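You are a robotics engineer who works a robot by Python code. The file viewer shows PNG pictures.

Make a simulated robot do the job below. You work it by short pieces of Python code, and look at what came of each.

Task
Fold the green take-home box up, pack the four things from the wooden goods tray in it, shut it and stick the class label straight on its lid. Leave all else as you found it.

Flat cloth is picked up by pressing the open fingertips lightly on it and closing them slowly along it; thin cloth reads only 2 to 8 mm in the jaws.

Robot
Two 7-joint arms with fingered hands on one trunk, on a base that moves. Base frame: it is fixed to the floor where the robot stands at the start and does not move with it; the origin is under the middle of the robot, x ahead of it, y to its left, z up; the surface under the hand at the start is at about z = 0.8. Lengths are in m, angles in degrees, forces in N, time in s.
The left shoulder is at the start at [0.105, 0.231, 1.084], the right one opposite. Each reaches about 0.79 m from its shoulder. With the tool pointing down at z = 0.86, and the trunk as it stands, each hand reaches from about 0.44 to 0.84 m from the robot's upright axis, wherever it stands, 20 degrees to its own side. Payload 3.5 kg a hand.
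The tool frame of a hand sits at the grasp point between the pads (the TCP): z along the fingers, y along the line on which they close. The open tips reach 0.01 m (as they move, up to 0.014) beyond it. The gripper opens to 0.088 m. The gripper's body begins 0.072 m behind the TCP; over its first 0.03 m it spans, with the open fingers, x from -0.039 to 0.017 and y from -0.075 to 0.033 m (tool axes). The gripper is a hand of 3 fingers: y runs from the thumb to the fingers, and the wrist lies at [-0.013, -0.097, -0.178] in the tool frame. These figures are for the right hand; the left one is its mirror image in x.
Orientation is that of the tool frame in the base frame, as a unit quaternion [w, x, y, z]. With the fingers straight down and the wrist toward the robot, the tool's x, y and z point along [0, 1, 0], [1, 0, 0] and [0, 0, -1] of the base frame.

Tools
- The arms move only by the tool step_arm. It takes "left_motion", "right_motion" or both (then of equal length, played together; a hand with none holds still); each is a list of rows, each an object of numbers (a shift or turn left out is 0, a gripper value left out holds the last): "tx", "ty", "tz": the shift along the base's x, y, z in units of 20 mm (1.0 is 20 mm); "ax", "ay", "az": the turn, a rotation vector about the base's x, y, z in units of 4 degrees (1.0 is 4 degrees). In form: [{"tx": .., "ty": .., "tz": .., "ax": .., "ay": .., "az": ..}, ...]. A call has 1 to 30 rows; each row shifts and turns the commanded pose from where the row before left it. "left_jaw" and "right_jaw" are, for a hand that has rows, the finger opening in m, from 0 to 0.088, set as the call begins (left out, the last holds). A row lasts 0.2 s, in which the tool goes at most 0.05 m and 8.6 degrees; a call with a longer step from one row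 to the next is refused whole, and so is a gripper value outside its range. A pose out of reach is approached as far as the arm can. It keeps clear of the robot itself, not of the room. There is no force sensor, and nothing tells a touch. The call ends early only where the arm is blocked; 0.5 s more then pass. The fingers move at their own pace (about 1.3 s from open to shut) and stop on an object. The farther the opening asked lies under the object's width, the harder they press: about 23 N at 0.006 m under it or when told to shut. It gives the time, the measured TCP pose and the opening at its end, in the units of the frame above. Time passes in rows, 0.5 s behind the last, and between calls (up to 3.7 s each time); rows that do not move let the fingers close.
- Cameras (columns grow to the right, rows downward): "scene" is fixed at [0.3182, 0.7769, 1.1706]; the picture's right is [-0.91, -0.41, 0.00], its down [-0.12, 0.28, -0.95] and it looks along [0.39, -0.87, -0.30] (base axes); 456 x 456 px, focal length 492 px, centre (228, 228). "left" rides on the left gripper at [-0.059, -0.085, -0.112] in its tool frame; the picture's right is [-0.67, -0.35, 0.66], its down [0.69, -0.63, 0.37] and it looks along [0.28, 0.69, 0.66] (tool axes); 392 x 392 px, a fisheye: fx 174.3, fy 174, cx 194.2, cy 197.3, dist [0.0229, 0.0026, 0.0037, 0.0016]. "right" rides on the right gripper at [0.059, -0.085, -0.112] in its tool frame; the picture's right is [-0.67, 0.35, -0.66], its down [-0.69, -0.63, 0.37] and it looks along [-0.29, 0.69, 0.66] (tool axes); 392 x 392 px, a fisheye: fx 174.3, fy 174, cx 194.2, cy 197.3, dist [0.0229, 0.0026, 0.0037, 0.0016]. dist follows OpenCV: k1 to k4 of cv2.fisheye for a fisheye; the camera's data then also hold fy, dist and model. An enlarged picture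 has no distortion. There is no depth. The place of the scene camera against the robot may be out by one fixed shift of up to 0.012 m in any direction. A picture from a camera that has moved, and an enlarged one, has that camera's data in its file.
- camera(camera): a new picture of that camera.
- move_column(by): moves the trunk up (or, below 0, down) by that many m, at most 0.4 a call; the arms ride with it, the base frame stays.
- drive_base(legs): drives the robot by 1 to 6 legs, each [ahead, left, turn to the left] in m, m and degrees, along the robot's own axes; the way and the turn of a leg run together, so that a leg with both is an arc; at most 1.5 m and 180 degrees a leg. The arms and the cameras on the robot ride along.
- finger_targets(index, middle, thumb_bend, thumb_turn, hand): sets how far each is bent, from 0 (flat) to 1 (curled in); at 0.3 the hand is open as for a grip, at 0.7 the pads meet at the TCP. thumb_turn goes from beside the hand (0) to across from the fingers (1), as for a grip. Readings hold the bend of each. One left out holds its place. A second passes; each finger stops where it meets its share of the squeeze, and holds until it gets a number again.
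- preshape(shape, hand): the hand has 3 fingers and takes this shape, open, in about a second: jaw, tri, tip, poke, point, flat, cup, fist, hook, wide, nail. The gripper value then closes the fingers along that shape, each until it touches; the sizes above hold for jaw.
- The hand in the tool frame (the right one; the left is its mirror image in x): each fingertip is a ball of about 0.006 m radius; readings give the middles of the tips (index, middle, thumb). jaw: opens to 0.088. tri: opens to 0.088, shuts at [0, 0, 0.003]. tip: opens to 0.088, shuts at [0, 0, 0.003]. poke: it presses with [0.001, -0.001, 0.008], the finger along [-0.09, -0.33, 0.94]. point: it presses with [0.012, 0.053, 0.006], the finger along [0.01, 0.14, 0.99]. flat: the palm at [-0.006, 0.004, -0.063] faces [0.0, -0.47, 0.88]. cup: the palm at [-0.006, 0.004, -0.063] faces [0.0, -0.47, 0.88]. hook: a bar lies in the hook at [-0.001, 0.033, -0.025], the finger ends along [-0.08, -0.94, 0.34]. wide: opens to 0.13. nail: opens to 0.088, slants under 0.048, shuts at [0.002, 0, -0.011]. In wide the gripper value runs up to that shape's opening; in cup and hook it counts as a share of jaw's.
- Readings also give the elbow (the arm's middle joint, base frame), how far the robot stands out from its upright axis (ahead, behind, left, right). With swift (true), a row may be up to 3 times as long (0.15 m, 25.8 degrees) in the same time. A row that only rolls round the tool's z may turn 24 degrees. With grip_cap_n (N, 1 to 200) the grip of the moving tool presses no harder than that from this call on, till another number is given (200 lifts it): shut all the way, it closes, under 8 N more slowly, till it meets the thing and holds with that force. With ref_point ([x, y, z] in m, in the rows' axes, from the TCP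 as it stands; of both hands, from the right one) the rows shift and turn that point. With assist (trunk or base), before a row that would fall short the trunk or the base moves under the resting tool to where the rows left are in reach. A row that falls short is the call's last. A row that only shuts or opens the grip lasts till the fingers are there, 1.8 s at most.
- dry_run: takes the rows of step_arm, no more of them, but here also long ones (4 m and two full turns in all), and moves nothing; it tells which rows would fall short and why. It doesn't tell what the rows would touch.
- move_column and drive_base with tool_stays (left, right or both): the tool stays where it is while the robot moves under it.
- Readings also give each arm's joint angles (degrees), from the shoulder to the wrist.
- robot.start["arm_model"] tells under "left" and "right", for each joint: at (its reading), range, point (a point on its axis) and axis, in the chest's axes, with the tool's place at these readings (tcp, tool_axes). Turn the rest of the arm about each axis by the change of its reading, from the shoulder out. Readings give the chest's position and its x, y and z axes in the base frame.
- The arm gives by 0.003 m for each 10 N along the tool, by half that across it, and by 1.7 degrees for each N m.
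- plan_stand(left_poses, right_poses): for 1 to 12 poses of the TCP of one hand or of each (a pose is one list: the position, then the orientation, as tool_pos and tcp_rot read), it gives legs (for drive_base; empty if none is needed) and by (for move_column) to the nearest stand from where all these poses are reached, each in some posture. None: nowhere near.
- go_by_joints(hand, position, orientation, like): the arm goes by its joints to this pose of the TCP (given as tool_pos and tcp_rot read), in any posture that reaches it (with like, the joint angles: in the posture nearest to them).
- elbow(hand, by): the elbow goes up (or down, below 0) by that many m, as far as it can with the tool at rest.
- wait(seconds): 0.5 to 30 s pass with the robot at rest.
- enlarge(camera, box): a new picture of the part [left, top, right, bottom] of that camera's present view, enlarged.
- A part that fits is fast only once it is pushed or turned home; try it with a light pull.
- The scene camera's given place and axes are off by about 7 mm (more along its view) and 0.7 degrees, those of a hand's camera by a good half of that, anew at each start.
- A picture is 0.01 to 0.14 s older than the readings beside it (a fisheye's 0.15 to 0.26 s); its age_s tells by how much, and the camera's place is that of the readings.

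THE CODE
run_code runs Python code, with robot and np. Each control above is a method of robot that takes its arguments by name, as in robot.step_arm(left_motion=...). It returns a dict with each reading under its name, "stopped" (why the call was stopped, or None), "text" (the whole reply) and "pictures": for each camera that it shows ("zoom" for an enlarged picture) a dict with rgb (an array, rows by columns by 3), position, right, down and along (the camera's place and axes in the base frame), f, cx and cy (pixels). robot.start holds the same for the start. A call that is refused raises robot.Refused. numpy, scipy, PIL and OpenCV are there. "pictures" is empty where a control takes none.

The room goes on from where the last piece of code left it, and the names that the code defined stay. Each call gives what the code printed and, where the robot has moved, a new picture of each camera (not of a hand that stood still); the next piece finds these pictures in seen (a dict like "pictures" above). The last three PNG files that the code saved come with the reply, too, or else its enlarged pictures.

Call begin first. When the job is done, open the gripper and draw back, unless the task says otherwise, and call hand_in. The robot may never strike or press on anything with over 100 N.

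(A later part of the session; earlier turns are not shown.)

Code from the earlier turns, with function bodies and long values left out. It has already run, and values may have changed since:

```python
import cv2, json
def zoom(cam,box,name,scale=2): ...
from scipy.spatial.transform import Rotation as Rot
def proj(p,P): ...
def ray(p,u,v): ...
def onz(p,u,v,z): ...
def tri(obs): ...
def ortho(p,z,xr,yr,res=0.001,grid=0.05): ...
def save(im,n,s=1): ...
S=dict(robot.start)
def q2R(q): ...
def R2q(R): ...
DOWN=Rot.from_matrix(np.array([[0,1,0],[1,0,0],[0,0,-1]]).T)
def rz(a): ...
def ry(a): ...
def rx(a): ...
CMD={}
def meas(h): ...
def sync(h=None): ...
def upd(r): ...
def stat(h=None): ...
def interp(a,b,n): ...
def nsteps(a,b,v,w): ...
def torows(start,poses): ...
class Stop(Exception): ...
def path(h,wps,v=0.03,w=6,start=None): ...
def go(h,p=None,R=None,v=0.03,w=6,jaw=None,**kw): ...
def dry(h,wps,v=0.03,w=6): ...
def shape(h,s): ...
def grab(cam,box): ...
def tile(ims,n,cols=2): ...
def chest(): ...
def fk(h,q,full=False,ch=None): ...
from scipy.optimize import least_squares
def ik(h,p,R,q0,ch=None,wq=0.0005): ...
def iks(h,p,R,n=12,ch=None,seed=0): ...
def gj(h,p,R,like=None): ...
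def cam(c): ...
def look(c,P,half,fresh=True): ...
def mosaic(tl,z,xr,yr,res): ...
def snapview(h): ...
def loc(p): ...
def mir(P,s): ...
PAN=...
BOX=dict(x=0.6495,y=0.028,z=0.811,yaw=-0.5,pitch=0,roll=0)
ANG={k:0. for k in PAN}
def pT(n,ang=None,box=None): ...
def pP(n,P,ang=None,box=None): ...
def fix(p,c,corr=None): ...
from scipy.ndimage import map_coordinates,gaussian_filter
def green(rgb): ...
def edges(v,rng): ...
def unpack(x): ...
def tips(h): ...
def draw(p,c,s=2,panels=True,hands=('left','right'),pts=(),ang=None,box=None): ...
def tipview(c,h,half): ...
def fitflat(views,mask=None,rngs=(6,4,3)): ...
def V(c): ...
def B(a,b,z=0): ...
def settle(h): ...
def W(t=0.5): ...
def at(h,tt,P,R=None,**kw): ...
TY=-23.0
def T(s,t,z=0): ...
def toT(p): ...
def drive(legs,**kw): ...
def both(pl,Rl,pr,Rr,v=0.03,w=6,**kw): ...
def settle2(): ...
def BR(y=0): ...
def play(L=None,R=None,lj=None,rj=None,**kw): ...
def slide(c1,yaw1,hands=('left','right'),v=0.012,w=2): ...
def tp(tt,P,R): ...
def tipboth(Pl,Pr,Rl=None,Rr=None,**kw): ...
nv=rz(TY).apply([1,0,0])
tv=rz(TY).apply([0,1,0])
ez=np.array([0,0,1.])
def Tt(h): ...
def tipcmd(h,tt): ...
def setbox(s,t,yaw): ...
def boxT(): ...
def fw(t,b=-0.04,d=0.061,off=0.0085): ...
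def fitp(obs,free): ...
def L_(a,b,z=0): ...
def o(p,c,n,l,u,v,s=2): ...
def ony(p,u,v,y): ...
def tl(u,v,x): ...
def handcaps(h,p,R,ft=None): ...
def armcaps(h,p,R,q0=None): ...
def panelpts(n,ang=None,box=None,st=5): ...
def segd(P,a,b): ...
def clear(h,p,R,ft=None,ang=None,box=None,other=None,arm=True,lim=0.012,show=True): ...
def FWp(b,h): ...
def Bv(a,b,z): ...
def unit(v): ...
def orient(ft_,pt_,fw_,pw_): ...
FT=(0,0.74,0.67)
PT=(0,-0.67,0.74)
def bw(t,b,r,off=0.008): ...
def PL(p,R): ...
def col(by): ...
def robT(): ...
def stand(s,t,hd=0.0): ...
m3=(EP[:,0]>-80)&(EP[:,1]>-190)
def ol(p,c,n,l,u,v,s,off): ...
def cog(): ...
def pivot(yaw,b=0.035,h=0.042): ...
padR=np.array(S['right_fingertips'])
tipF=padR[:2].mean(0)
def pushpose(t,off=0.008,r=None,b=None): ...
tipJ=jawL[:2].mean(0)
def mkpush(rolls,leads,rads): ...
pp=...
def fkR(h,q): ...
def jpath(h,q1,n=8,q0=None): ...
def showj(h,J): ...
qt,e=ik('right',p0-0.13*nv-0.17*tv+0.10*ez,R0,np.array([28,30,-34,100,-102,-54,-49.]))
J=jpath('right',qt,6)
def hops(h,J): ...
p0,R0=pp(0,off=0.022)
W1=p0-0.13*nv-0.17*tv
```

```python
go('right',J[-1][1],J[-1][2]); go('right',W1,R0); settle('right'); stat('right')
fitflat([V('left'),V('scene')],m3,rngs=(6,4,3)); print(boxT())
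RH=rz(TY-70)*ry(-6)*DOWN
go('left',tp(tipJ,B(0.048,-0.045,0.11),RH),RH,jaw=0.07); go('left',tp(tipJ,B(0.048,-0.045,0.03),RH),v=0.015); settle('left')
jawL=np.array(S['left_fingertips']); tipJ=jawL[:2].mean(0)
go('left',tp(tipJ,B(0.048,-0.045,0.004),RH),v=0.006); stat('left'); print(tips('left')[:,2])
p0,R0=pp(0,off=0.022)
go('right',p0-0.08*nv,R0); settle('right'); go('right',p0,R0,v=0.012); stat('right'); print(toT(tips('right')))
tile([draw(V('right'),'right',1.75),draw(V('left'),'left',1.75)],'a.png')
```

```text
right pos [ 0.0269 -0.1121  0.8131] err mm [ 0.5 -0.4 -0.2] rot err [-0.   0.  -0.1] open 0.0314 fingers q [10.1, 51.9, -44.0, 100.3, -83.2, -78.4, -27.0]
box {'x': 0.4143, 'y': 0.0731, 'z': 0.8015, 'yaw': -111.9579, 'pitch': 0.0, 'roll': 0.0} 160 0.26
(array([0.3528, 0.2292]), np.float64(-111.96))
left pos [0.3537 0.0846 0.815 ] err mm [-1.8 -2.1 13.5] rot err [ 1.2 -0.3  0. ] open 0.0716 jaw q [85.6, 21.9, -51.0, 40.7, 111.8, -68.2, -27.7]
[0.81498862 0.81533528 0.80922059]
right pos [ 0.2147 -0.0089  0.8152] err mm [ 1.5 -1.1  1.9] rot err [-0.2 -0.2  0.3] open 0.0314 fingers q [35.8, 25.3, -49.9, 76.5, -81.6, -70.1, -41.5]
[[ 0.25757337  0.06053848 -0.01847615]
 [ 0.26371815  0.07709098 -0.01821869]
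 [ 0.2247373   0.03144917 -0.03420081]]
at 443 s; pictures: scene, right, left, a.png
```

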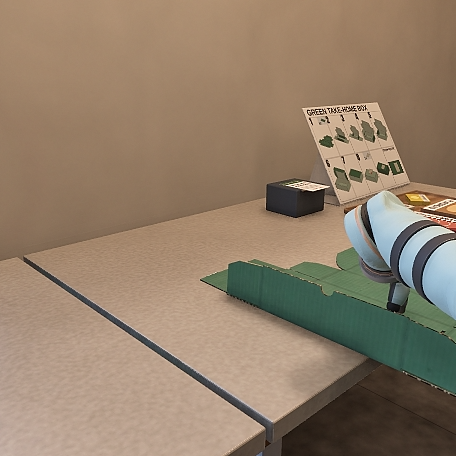

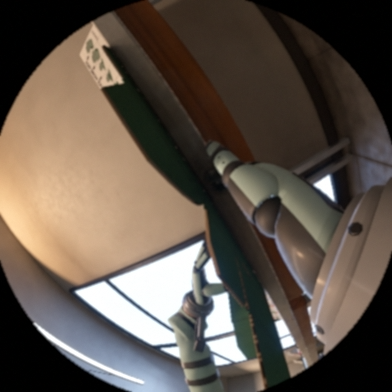

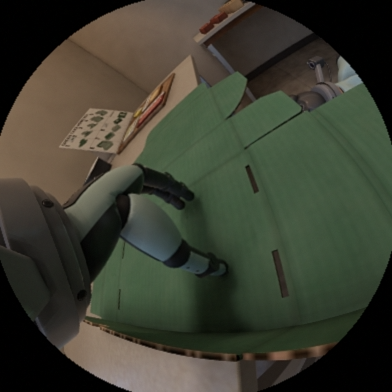

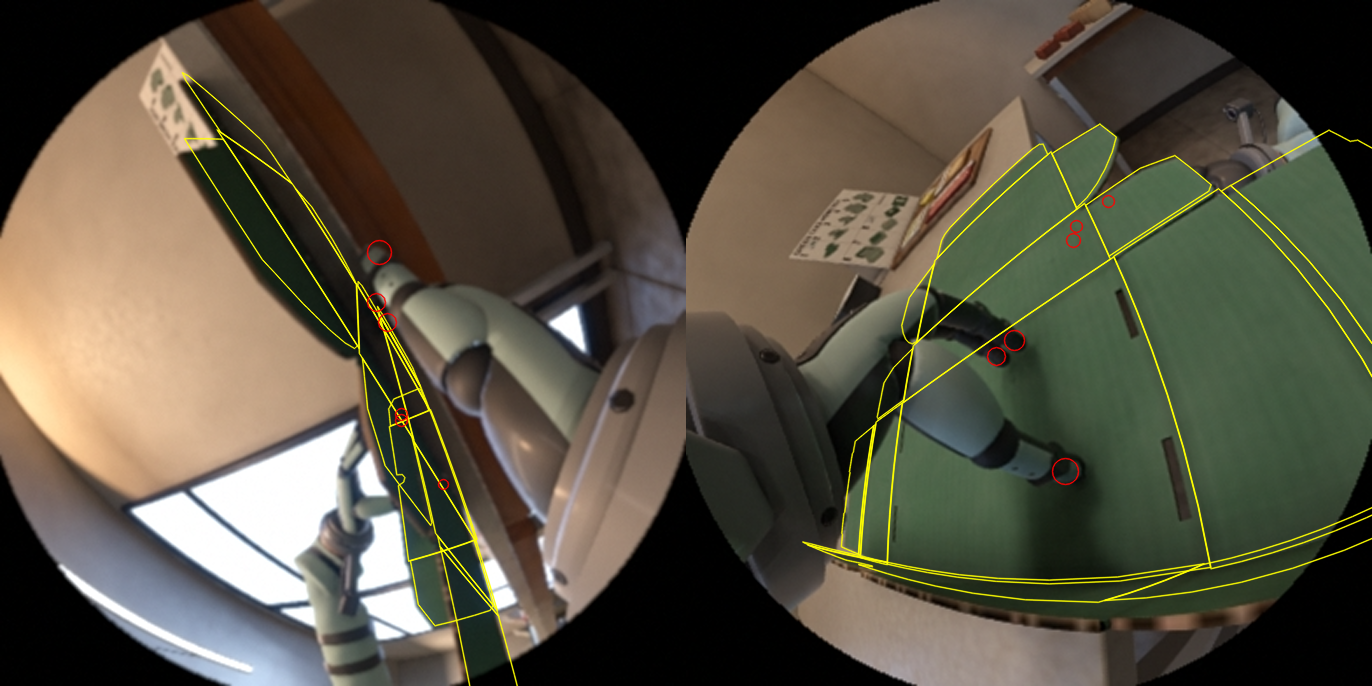

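```python
go('left',CMD['left'][0]+0.025*ez,v=0.01); sync('left')
RH=rz(TY-70)*ry(2)*DOWN
go('left',tp(tipJ,B(0.045,-0.045,0.025),RH),RH); settle('left')
go('left',tp(tipJ,B(0.045,-0.045,0.004),RH),v=0.006); stat('left'); print(tips('left')[:,2])
def err(h): return np.round((meas(h)[0]-CMD[h][0])*1000,1)
for t in (0,15,30,45):
    go('right',*pp(t),v=0.007,w=3); print(t,err('right'),S['right_fingertips'][:2],err('left'))
ANG['back']=38
tile([draw(V('right'),'right',1.75),draw(V('left'),'left',1.75)],'a.png')
```

```text
left pos [0.3543 0.0881 0.8126] err mm [-2.3 -1.1  5.4] rot err [-0.7 -0.4  0.1] open 0.0704 jaw q [88.5, 20.2, -53.1, 38.0, 110.1, -72.9, -23.3]
[0.80787276 0.80986242 0.81022814]
0 [-0.4  0.7  0.1] [[0.0074, 0.0674, -0.0076], [-0.009, 0.0711, -0.0022]] [-2.4 -1.3  5.9]
15 [ 0.2 -0.1 -0.3] [[0.0077, 0.0668, -0.0072], [-0.009, 0.0711, -0.0022]] [-1.6 -0.9  6.6]
30 [ 0.7 -1.9 -1.2] [[0.0082, 0.0725, -0.012], [-0.0083, 0.0735, -0.0043]] [-0.3 -0.8  5.9]
45 [-0.3 -2.  -1.8] [[0.009, 0.0733, -0.0131], [-0.011, 0.0744, -0.0065]] [-0.7 -2.   6.4]
at 454 s; pictures: scene, right, left, a.png
```

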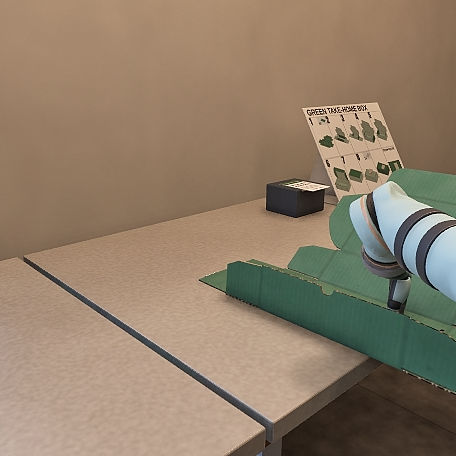

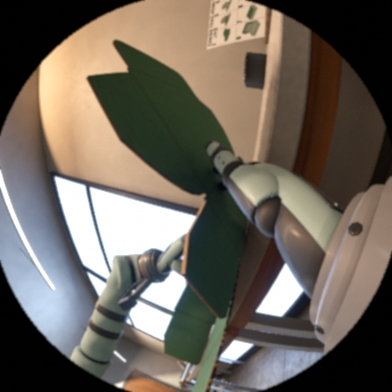

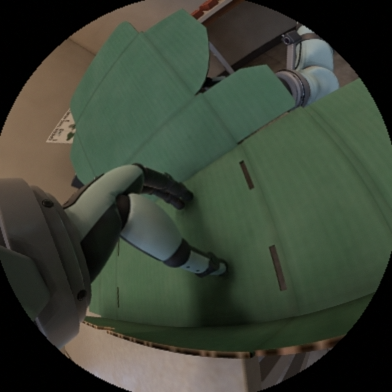

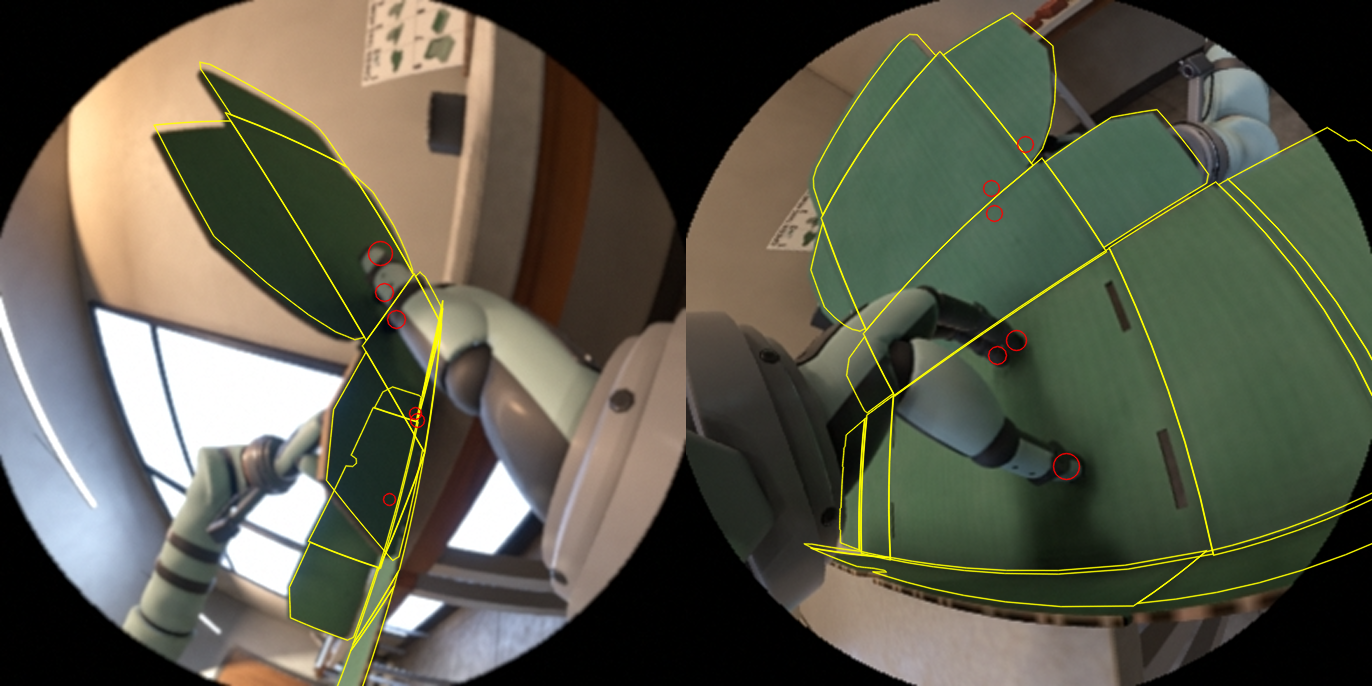

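```python
for t in (60,75,90,100,110):
    go('right',*pp(t),v=0.007,w=3); print(t,err('right'),S['right_fingertips'][:2],err('left'))
ANG['back']=102; stat('right')
tile([draw(V('right'),'right',1.5),draw(V('left'),'left',1.5),draw(V('scene'),'scene',1.3)],'a.png',3)
```

```text
60 [ 1.3 -1.9 -2.4] [[0.0092, 0.0755, -0.0127], [-0.0063, 0.0693, -0.0012]] [-1.8 -3.6  5.4]
75 [ 0.4 -2.7 -0.4] [[0.0107, 0.0757, -0.0139], [-0.0091, 0.0732, -0.0046]] [-2.4 -2.   6.1]
90 [ 0.9 -2.7  1.2] [[0.0093, 0.0762, -0.0154], [-0.014, 0.0747, -0.0041]] [-2.1 -2.   6.3]
100 [ 0.1 -4.1  2.1] [[0.0093, 0.0762, -0.0154], [-0.0033, 0.0672, -0.0013]] [-2.  -1.9  6.5]
110 [ 0.1 -4.3 -0.4] [[0.0093, 0.0762, -0.0154], [-0.0019, 0.0695, -0.0018]] [-1.4 -1.5  6.9]
right pos [0.2886 0.0494 0.8575] err mm [ 0.1 -4.3 -0.4] rot err [-0.4 -0.  -0.8] open 0.0296 fingers q [80.2, 54.5, -88.7, 81.6, -117.3, -24.9, -64.1]
at 462 s; pictures: scene, right, a.png
```

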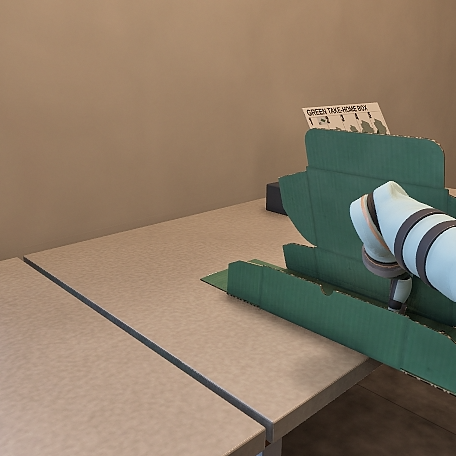

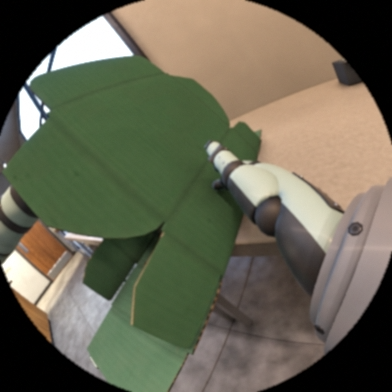

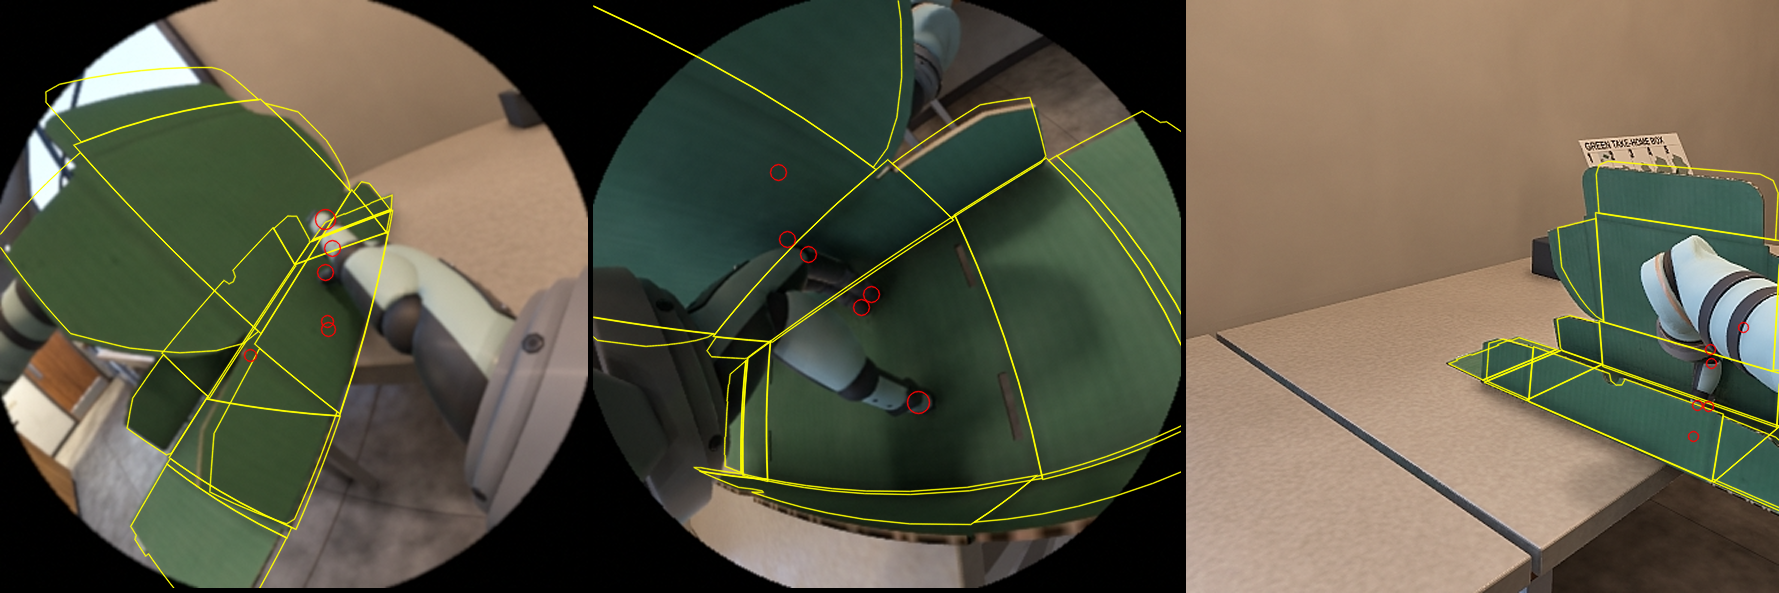

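```python
go('right',*pp(115),v=0.007,w=3); print(err('right'),err('left'))
for t in (100,85,70,55): go('right',*pp(t,off=0.014),v=0.01,w=4)
go('right',*pp(45,off=0.02),v=0.01,w=4)
go('right',CMD['right'][0]-0.10*nv-0.03*tv,v=0.015)
go('left',CMD['left'][0]+0.11*ez,v=0.015); sync()
go('left',CMD['left'][0]+0.10*tv,v=0.02)
ANG['back']=62
za=grab('scene',[190,110,456,376]); save(draw(za,'scene',2),'a.png')
```

```text
[-1.1 -4.5  2.4] [-1.5  0.1  6.1]
at 475 s; pictures: scene, right, left, a.png
```

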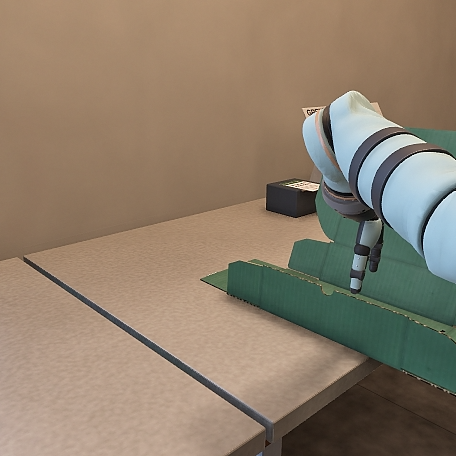

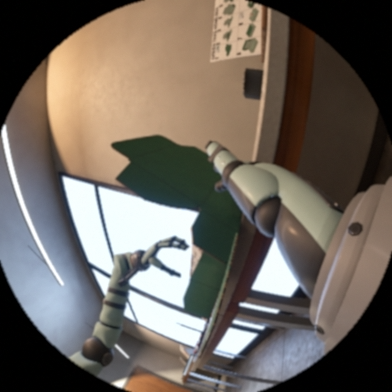

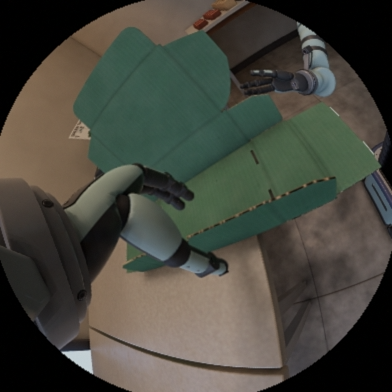

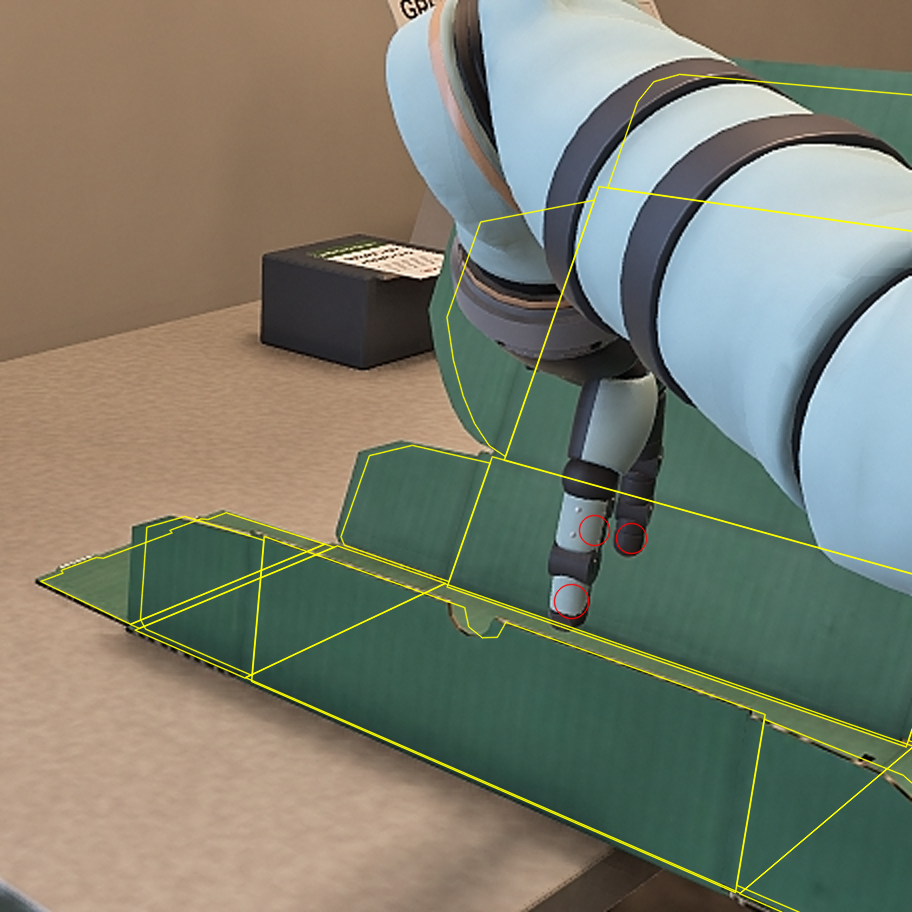

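```python
def robotmask(q,shape_):
    m=np.zeros(shape_,np.uint8)
    for h in ('left','right'):
        p,R=meas(h); C=handcaps(h,p,R); pts=fk(h,S[h+'_joint angles'],True)[2]
        C+=[('f',pts[5],pts[4],0.05),('f',pts[4],pts[3],0.06),('u',pts[3],pts[1],0.065)]
        for nm,a,b,r in C:
            for P in np.linspace(a,b,8):
                d=np.linalg.norm(P-q['position'])
                if d<r*1.3 or (P-q['position'])@q['along']<0.1*d: continue
                u=proj(q,P); rr=q['f']*(r+0.004)/d*(1.15 if q.get('model') else (d/((P-q['position'])@q['along']))**2)
                if np.all(np.isfinite(u)) and abs(u).max()<5000: cv2.circle(m,(int(u[0]),int(u[1])),int(rr+2),1,-1)
    return m
BP=[]
for n in PAN:
    poly=np.array(PAN[n][3],float); sg=np.sign(cv2.contourArea(poly.astype(np.float32),True))
    for a,b in zip(poly,np.roll(poly,-1,0)):
        Ln=np.linalg.norm(b-a)
        if Ln<10: continue
        t=(b-a)/Ln
        for f in np.linspace(4,Ln-4,max(1,int(Ln/9))): BP.append((n,a+t*f,t,np.array([t[1],-t[0]])*sg))
def boxmask(q,shape_,s=2):
    m=np.zeros((shape_[0]*s,shape_[1]*s),np.uint8)
    for n in PAN:
        poly=np.array(PAN[n][3]+PAN[n][3][:1],float); D=np.concatenate([np.linspace(a,b,6) for a,b in zip(poly,poly[1:])])
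        u=(proj(q,pP(n,np.c_[D,np.full(len(D),-1.5)]))+.5)*s-.5
        if np.all(np.isfinite(u)): cv2.fillPoly(m,[np.round(np.clip(u,-5000,5000)).astype(np.int32)],1)
    return m
def sil(v,rng):
    q=fix(v,v['cam']); f=gaussian_filter(v['rgb'].astype(float),(0.6,0.6,0)); g=(f[...,1]-f[...,0])/(f[...,1]+f[...,0]+20)*100
    H=g.shape[0]; bm=boxmask(q,g.shape); rm=v.setdefault('rm',robotmask(q,g.shape)); out=[]; Ts={n:pT(n) for n in PAN}
    for i,(n,a,t,nr) in enumerate(BP):
        R,tt=Ts[n]; P=R@np.r_[a,-1.5]/1000+tt
        zz=0 if (q['position']-P)@R[:,2]>0 else -3
        l=np.r_[a,zz]; P=R@l/1000+tt
        u0,u1,u2=proj(q,np.array([P,P+R@np.r_[nr,0]/1000,P+R@np.r_[t,0]/1000]))
        if not np.all((u0>rng+3)&(u0<H-rng-4)): continue
        if v.get('model') and np.hypot(*(u0-196))>183: continue
        T_=unit(u2-u0); N=np.array([-T_[1],T_[0]]); N*=np.sign(N@(u1-u0))
        e=u0+N*max(rng,4); 
        if not(0<=e[0]<H-1 and 0<=e[1]<H-1) or bm[int(e[1]*2),int(e[0]*2)] or bm[int((u0+N*3)[1]*2),int((u0+N*3)[0]*2)] or rm[int(u0[1]),int(u0[0])] or rm[int(e[1]),int(e[0])]: continue
        s=np.arange(-rng,rng+.01,.25); Q=u0+s[:,None]*N; val=map_coordinates(g,[Q[:,1],Q[:,0]],order=1)
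        if val[0]<7 or val[-1]>1.5 or val[0]-val[-1]<10: continue
        facing=(q['position']-P)@(R@np.r_[nr,0])>0
        mid=(val[0]*0.7+val[-1]*0.3) if not facing else val[0]*0.6
        k=np.argmax(val<mid); ss=s[k-1]+.25*(val[k-1]-mid)/(val[k-1]-val[k])
        out.append((n,l,u0+ss*N,N,np.linalg.norm(P-q['position'])/q['f']*1000))
    return q,out
def autofit(views,free,rngs=(8,5,3),tie=None):
    def setp(y):
        for k,v in zip(free,y):
            if k in BOX: BOX[k]=float(v)
            else: ANG[k]=float(v)
    sc=np.array([0.001 if k in('x','y','z') else (0.3 if k in BOX else 1) for k in free])
    for rng in rngs:
        E=[sil(v,rng*(1 if v['f']<600 else 1.8)) for v in views]; y0=np.array([BOX[k] if k in BOX else ANG[k] for k in free],float)
        G=[(q,n,np.array([e[1] for e in E_ if e[0]==n]),np.array([e[2] for e in E_ if e[0]==n]),np.array([e[3] for e in E_ if e[0]==n]),np.array([max(e[4],1)**0.5*e[4]/max(e[4],1) for e in E_ if e[0]==n])) for q,E_ in E for n in set(e[0] for e in E_)]
        def res(y):
            setp(y); return np.r_[np.concatenate([np.sum((proj(q,pP(n,l))-U)*N,1)*w for q,n,l,U,N,w in G]),(y-y0)/sc*0.15]
        s=least_squares(res,y0,loss='soft_l1',f_scale=0.7,x_scale=sc,max_nfev=15); setp(s.x)
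    cnt={n:sum(len(g[2]) for g in G if g[1]==n) for n in PAN}
    print('fit',{k:round(float(v),4 if k in 'xyz' else 1) for k,v in zip(free,s.x)},boxT()[0],'med',round(float(np.median(abs(s.fun))),2),{k:v for k,v in cnt.items() if v})
def views(cs=('left','right','scene')): return [V(c) for c in cs]
def show(vs,name='a.png'): tile([draw(v,v['cam'],600/v['rgb'].shape[0]) for v in vs],name,len(vs))
ANG.update(back=68,front=91)
vs=views(); autofit(vs,['x','y','yaw','front','back','lid','feL','feR','beL','beR','sideR']); show(vs)
```

```text
fit {'x': 0.4192, 'y': 0.0735, 'yaw': -112.9, 'front': 93.1, 'back': 68.9, 'lid': -0.4, 'feL': 0.4, 'feR': 1.4, 'beL': -1.3, 'beR': 2.8, 'sideR': 7.7} [0.3571 0.2314] med 0.91 {'base': 50, 'front': 61, 'lid': 10, 'tuck': 64, 'feL': 14, 'beL': 13, 'sideL': 10, 'innerL': 14, 'dustL': 22, 'feR': 15, 'beR': 15, 'sideR': 15, 'spineR': 6, 'innerR': 7, 'dustR': 34}
at 475 s; pictures: a.png
```

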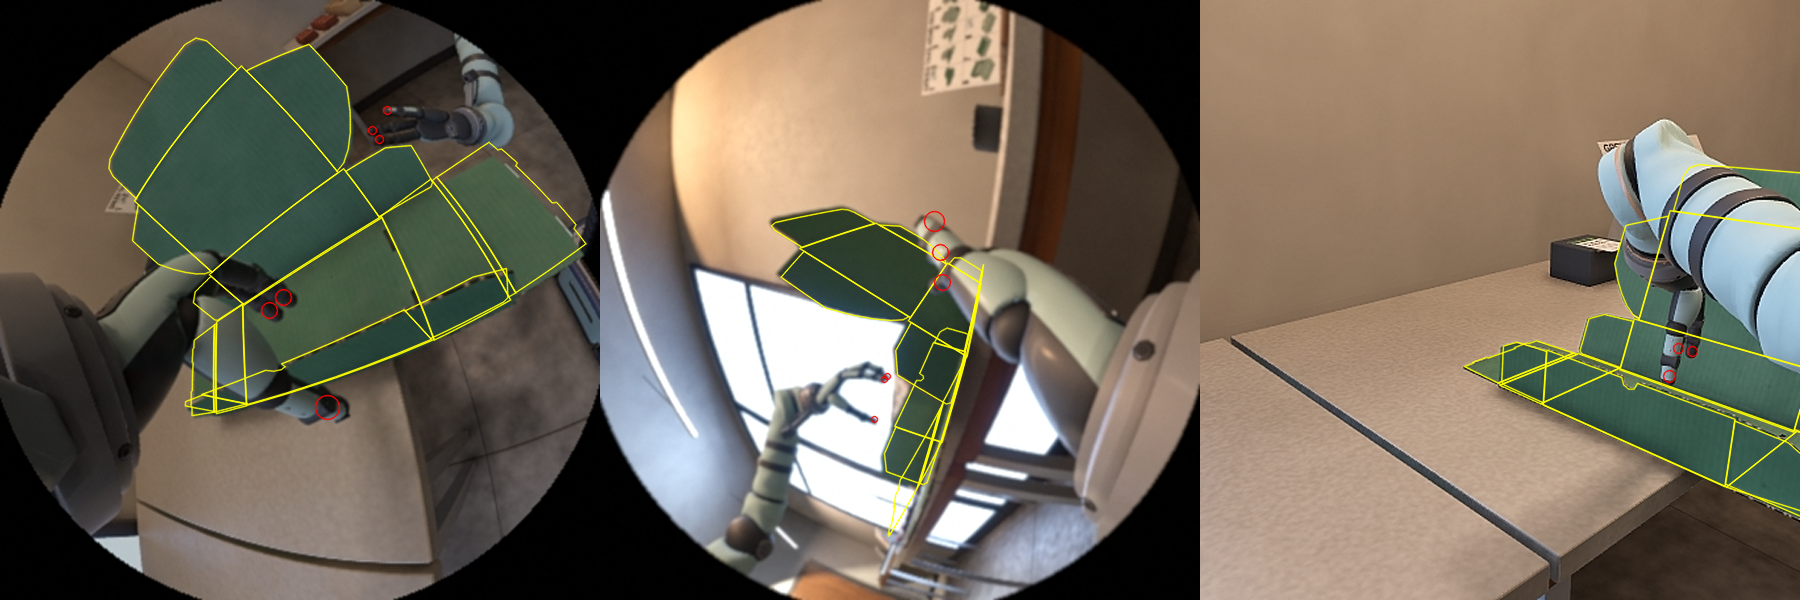

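```python
ANG.update(sideR=0,lid=0,feL=0,feR=0,beL=0,beR=0)
autofit(vs,['x','y','yaw','front','back'],rngs=(4,3))
shape('left','point'); W(0.5); sync(); til=np.array(S['left_fingertips'][0]); ptL=np.array(S['left_fingertips'])
RBr=rz(TY-70)*ry(-18)*DOWN; PBr=tp(til,B(-0.088,-0.035,0.022),RBr)
def pp2(t,off=0.008,r=0.06,b=-0.04):
    KT=[60,90,115,145]
    lead=np.radians(np.interp(t,KT,[35,45,48,50])); rad=np.radians(np.interp(t,KT,[-15,-15,-15,-20])); roll=np.radians(np.interp(t,KT,[60,85,100,120]))
    tt=np.radians(t); nin=np.array([-np.sin(tt),0,np.cos(tt)]); rh=np.array([np.cos(tt),0,np.sin(tt)])
    f=Bv(*(np.array([0,1,0])+np.tan(lead)*nin-np.tan(rad)*rh)); pn=Bv(-np.sin(roll),0,np.cos(roll))
    R=orient(FT,PT,f,pn); return tp(tipF,bw(t,b,r,off),R),R
dry('left',[(PBr+0.1*ez+0.03*tv,RBr),(PBr,RBr)])
dry('right',[pp2(t) for t in (60,80,100,120,130,143)])
for t in (70,100,120,140):
    C=clear('right',*pp2(t),padR,dict(ANG,back=t),arm=False); clear('left',PBr,RBr,ptL,dict(ANG,back=t),other=C,lim=0.02)
```

```text
fit {'x': 0.4188, 'y': 0.0732, 'yaw': -112.8, 'front': 94.4, 'back': 68.7} [0.3569 0.231 ] med 1.01 {'base': 37, 'front': 47, 'lid': 12, 'tuck': 64, 'feL': 13, 'beL': 13, 'sideL': 10, 'innerL': 15, 'dustL': 22, 'feR': 15, 'beR': 11, 'sideR': 16, 'innerR': 20, 'dustR': 33}
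left point [0.27, 0.96, 1.0, 0.64] [[-0.0114, 0.0559, -0.0024], [0.0074, -0.007, -0.0427], [-0.0157, 0.0285, -0.0226]] 0.0
every row is in reach
left fingertips at the last pose, as now bent (base frame): [[0.422, 0.17, 0.821], [0.445, 0.24, 0.848], [0.42, 0.203, 0.834]]
every row is in reach
right fingertips at the last pose, as now bent (base frame): [[0.375, 0.05, 0.857], [0.367, 0.055, 0.836], [0.352, 0.047, 0.895]]
right ik 0.00  [(-2, 'mid2', 'back'), (3, 'idx2', 'back'), (4, 'idx2', 'lid'), (5, 'palm', 'table'), (7, 'mid1', 'table')]
left ik 0.00 [76, 34, -37, 34, 130, -76, -54] [(3, 'idx2', 'front'), (14, 'idx2', 'base'), (15, 'idx2', 'table'), (20, 'idx1', 'front')]
right ik 0.00  [(-3, 'mid2', 'back'), (4, 'idx2', 'back'), (5, 'idx2', 'lid')]
left ik 0.00 [76, 34, -37, 34, 130, -76, -54] [(3, 'idx2', 'front'), (14, 'idx2', 'base'), (15, 'idx2', 'table'), (20, 'idx1', 'front')]
right ik 0.00  [(-5, 'mid2', 'back'), (5, 'idx2', 'back'), (6, 'idx2', 'lid'), (12, 'mid2', 'lid')]
left ik 0.00 [76, 34, -37, 34, 130, -76, -54] [(3, 'idx2', 'front'), (14, 'idx2', 'base'), (15, 'idx2', 'table'), (20, 'idx1', 'front')]
right ik 0.00  [(-6, 'mid2', 'back'), (6, 'idx2', 'back'), (7, 'idx2', 'lid'), (11, 'mid2', 'lid')]
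left ik 0.00 [76, 34, -37, 34, 130, -76, -54] [(3, 'idx2', 'front'), (14, 'idx2', 'base'), (15, 'idx2', 'table'), (20, 'idx1', 'front')]
at 477 s; pictures: scene, left
```

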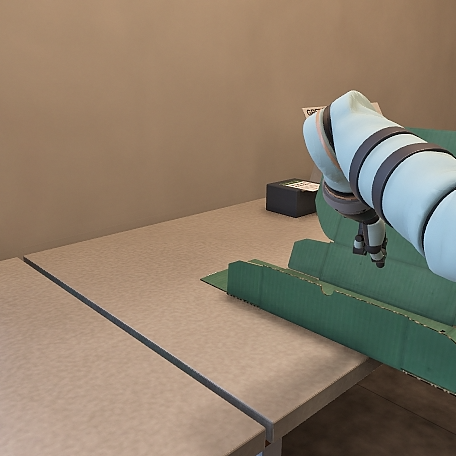

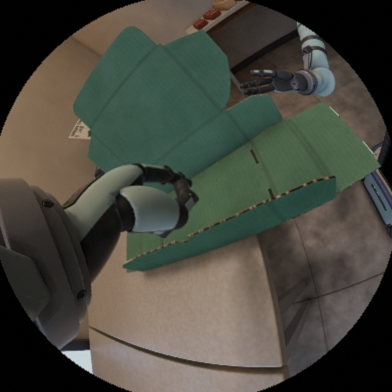

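```python
go('left',PBr+0.11*ez+0.03*tv,RBr); go('left',PBr+0.015*tv,v=0.02); settle('left'); go('left',PBr,v=0.006)
ps,Rs=pp(68,off=0.024,r=0.07,b=-0.05); clear('right',ps,Rs,padR,arm=False)
go('right',ps-0.08*nv-0.02*tv,Rs,v=0.02); settle('right'); go('right',ps,v=0.012)
for t,r_ in ((75,0.068),(85,0.064),(95,0.061),(105,0.06),(118,0.06)):
    go('right',*(pp(t,r=r_,b=-0.045) if t<100 else pp2(t,r=r_)),v=0.007,w=3); print(t,err('right'),S['right_fingertips'][:2],err('left'),S['left_fingertips'][0])
ANG['back']=112; BOX['x']+=0.003*tv[0]; BOX['y']+=0.003*tv[1]
vs=views(); show(vs)
```

```text
right ik 0.00  []
75 [ 0.4 -0.2 -2.7] [[0.0093, 0.0762, -0.0154], [-0.0093, 0.0706, -0.0035]] [-0.5 -1.4  0.4] [-0.0121, 0.0516, 0.0005]
85 [ 1.7 -1.1 -0.5] [[0.0093, 0.0762, -0.0154], [-0.0105, 0.0706, -0.0019]] [-0.6 -1.3  0.6] [-0.0106, 0.052, 0.0006]
95 [ 0.5 -1.2 -2.2] [[0.0093, 0.0762, -0.0154], [-0.0122, 0.0717, -0.003]] [-0.5 -1.2  0.3] [-0.0122, 0.0514, 0.0]
105 [-0.2 -1.5 -1. ] [[0.0093, 0.0762, -0.0154], [-0.0064, 0.0756, -0.0062]] [1.9 0.5 1.7] [-0.0115, 0.0521, -0.0001]
118 [ 0.7 -1.2 -0.8] [[0.0093, 0.0762, -0.0154], [0.0001, 0.0762, -0.0053]] [0.9 0.6 1.3] [-0.0115, 0.0521, -0.0001]
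at 494 s; pictures: scene, right, left, a.png
```

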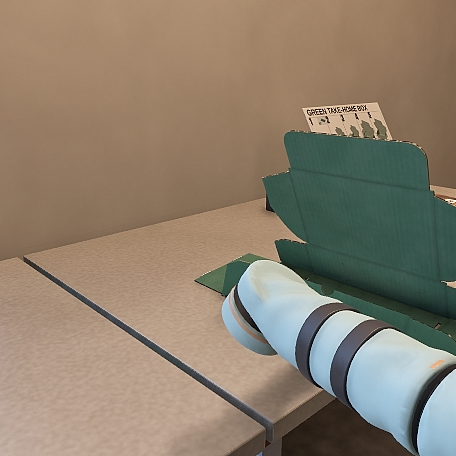

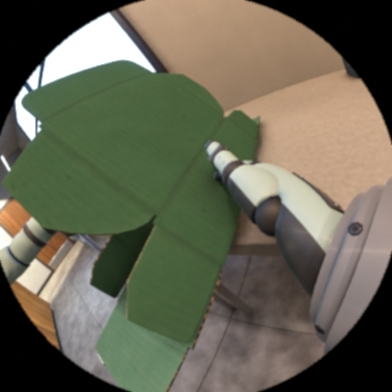

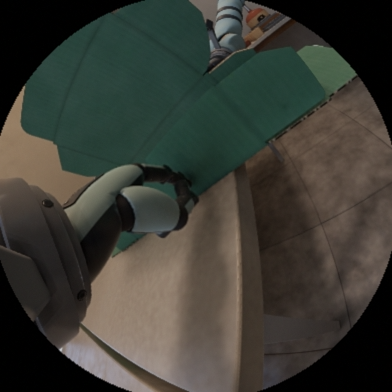

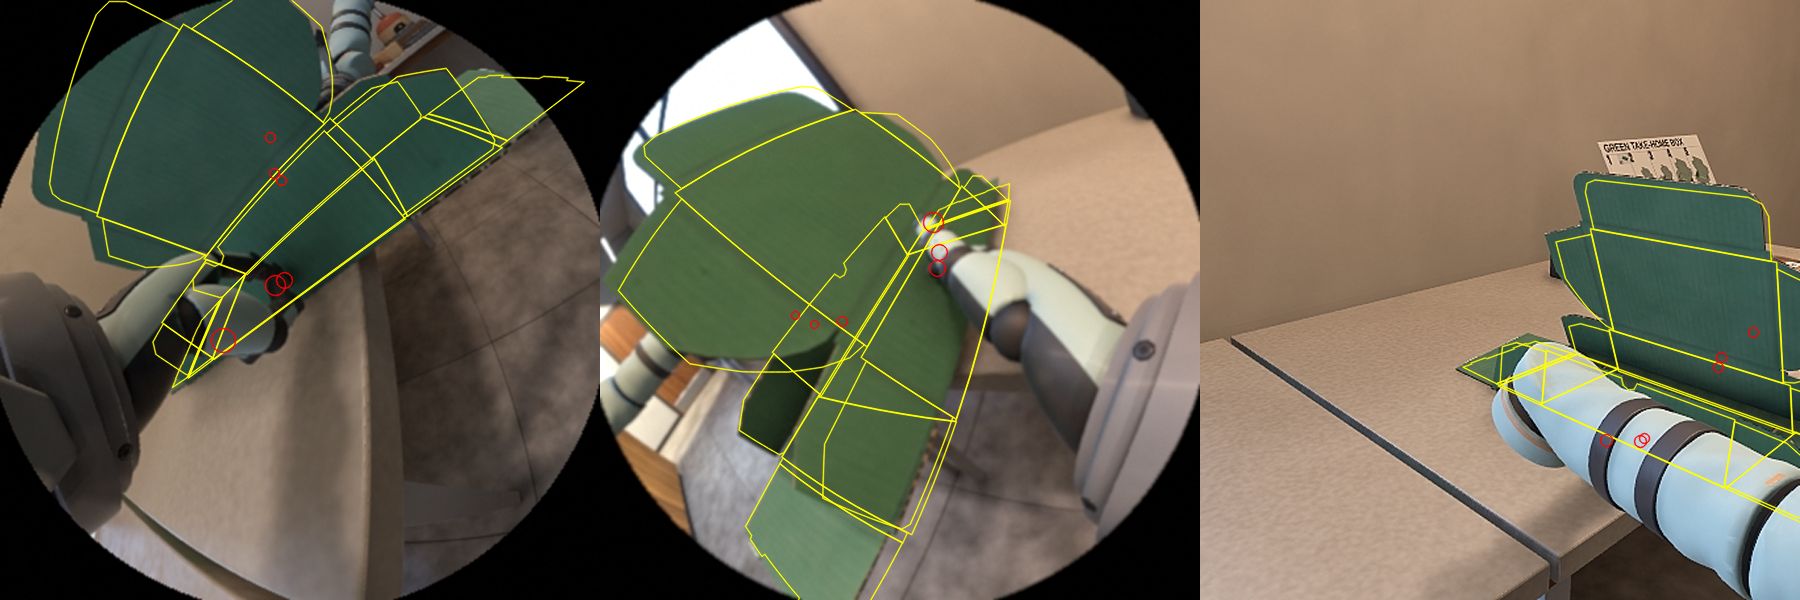

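```python
BOX.update(pitch=-4,z=0.807); ANG['back']=106
autofit(vs,['x','y','z','yaw','pitch','back'],rngs=(10,8,5,3)); show(vs)
```

```text
fit {'x': 0.4204, 'y': 0.0849, 'z': 0.8099, 'yaw': -111.0, 'pitch': -5.4, 'back': 109.8} [0.3537 0.2424] med 0.56 {'base': 13, 'front': 11, 'back': 5, 'lid': 6, 'tuck': 60, 'feL': 1, 'beL': 26, 'sideL': 8, 'innerL': 15, 'dustL': 44, 'feR': 3, 'sideR': 16, 'innerR': 6, 'dustR': 6}
at 494 s; pictures: a.png
```

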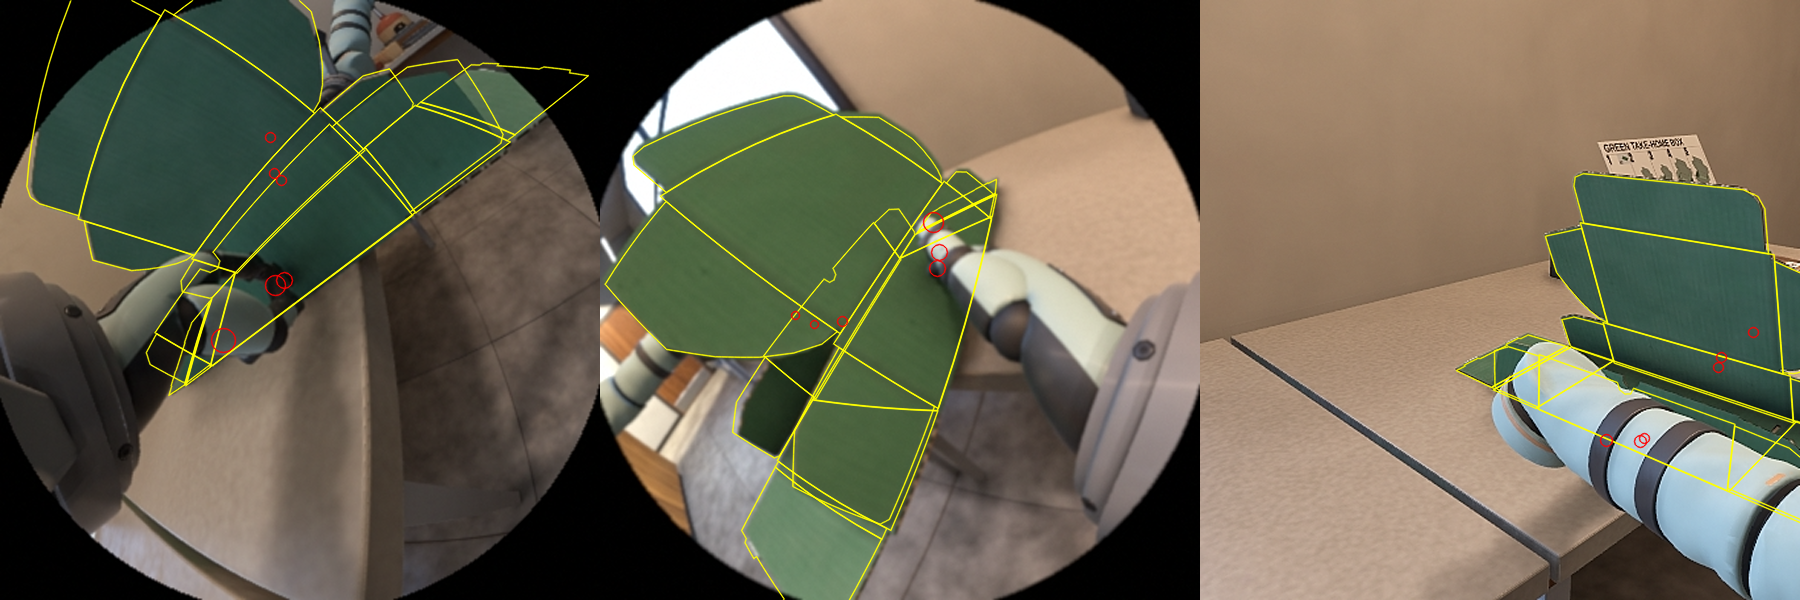

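```python
for t in (128,138):
    go('right',*pp2(t,r=0.06),v=0.006,w=3); print(t,err('right'),S['right_fingertips'][:2],err('left'),S['left_fingertips'][0])
BOX.update(pitch=0,z=0.8015); ANG['back']=130
vs=views(); autofit(vs,['x','y','z','yaw','pitch','back'],rngs=(10,8,5,3)); show(vs)
```

```text
128 [ 1.1 -2.  -0.2] [[0.0093, 0.0762, -0.0154], [-0.0001, 0.0745, -0.0042]] [0.9 0.6 0.9] [-0.0123, 0.0536, -0.0003]
138 [ 1.2 -2.1  1. ] [[0.0108, 0.0761, -0.0148], [0.0015, 0.0764, -0.0051]] [0.5 0.8 1.5] [-0.0113, 0.0523, 0.0011]
fit {'x': 0.4239, 'y': 0.0886, 'z': 0.8004, 'yaw': -111.3, 'pitch': 2.9, 'back': 136.8} [0.3555 0.2472] med 0.53 {'base': 17, 'front': 10, 'back': 4, 'lid': 2, 'tuck': 59, 'beL': 15, 'sideL': 8, 'innerL': 21, 'dustL': 21, 'feR': 3, 'sideR': 16, 'innerR': 4, 'dustR': 5}
at 496 s; pictures: scene, right, a.png
```

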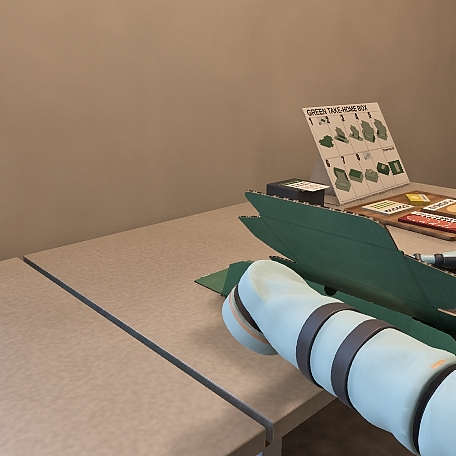

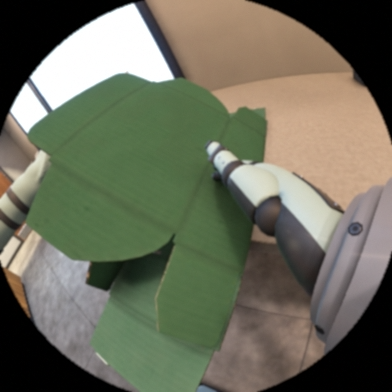

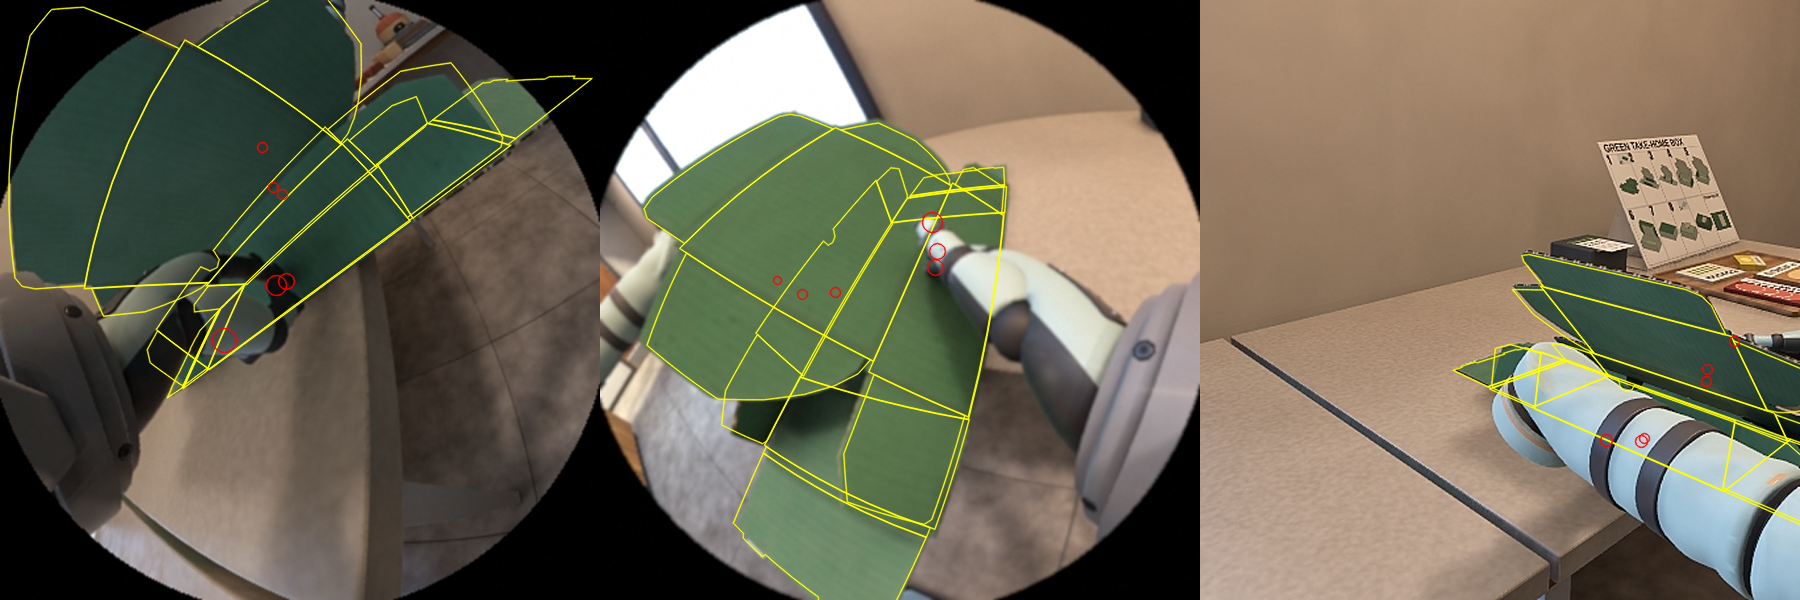

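```python
BOX.update(pitch=0,z=0.8015)
for t in (125,110,95): go('right',*pp2(t,off=0.014),v=0.008,w=4)
go('right',*pp(80,off=0.024,r=0.07,b=-0.05),v=0.008,w=4)
go('right',CMD['right'][0]-0.11*nv-0.04*tv+0.02*ez,v=0.015)
go('left',CMD['left'][0]+0.03*tv,v=0.01); go('left',CMD['left'][0]+0.13*ez+0.0*tv,rz(TY-60)*DOWN,v=0.02); sync()
ANG.update(back=88,front=94)
vs=views(); autofit(vs,['x','y','yaw','front','back','lid'],rngs=(10,8,5,3)); show(vs)
```

```text
fit {'x': 0.4173, 'y': 0.0762, 'yaw': -113.6, 'front': 97.3, 'back': 97.1, 'lid': -0.3} [0.3543 0.2331] med 0.98 {'base': 50, 'front': 59, 'lid': 8, 'tuck': 45, 'feL': 13, 'beL': 8, 'sideL': 10, 'spineL': 2, 'innerL': 13, 'dustL': 27, 'feR': 23, 'beR': 17, 'sideR': 19, 'innerR': 21, 'dustR': 12}
at 507 s; pictures: scene, right, left, a.png
```

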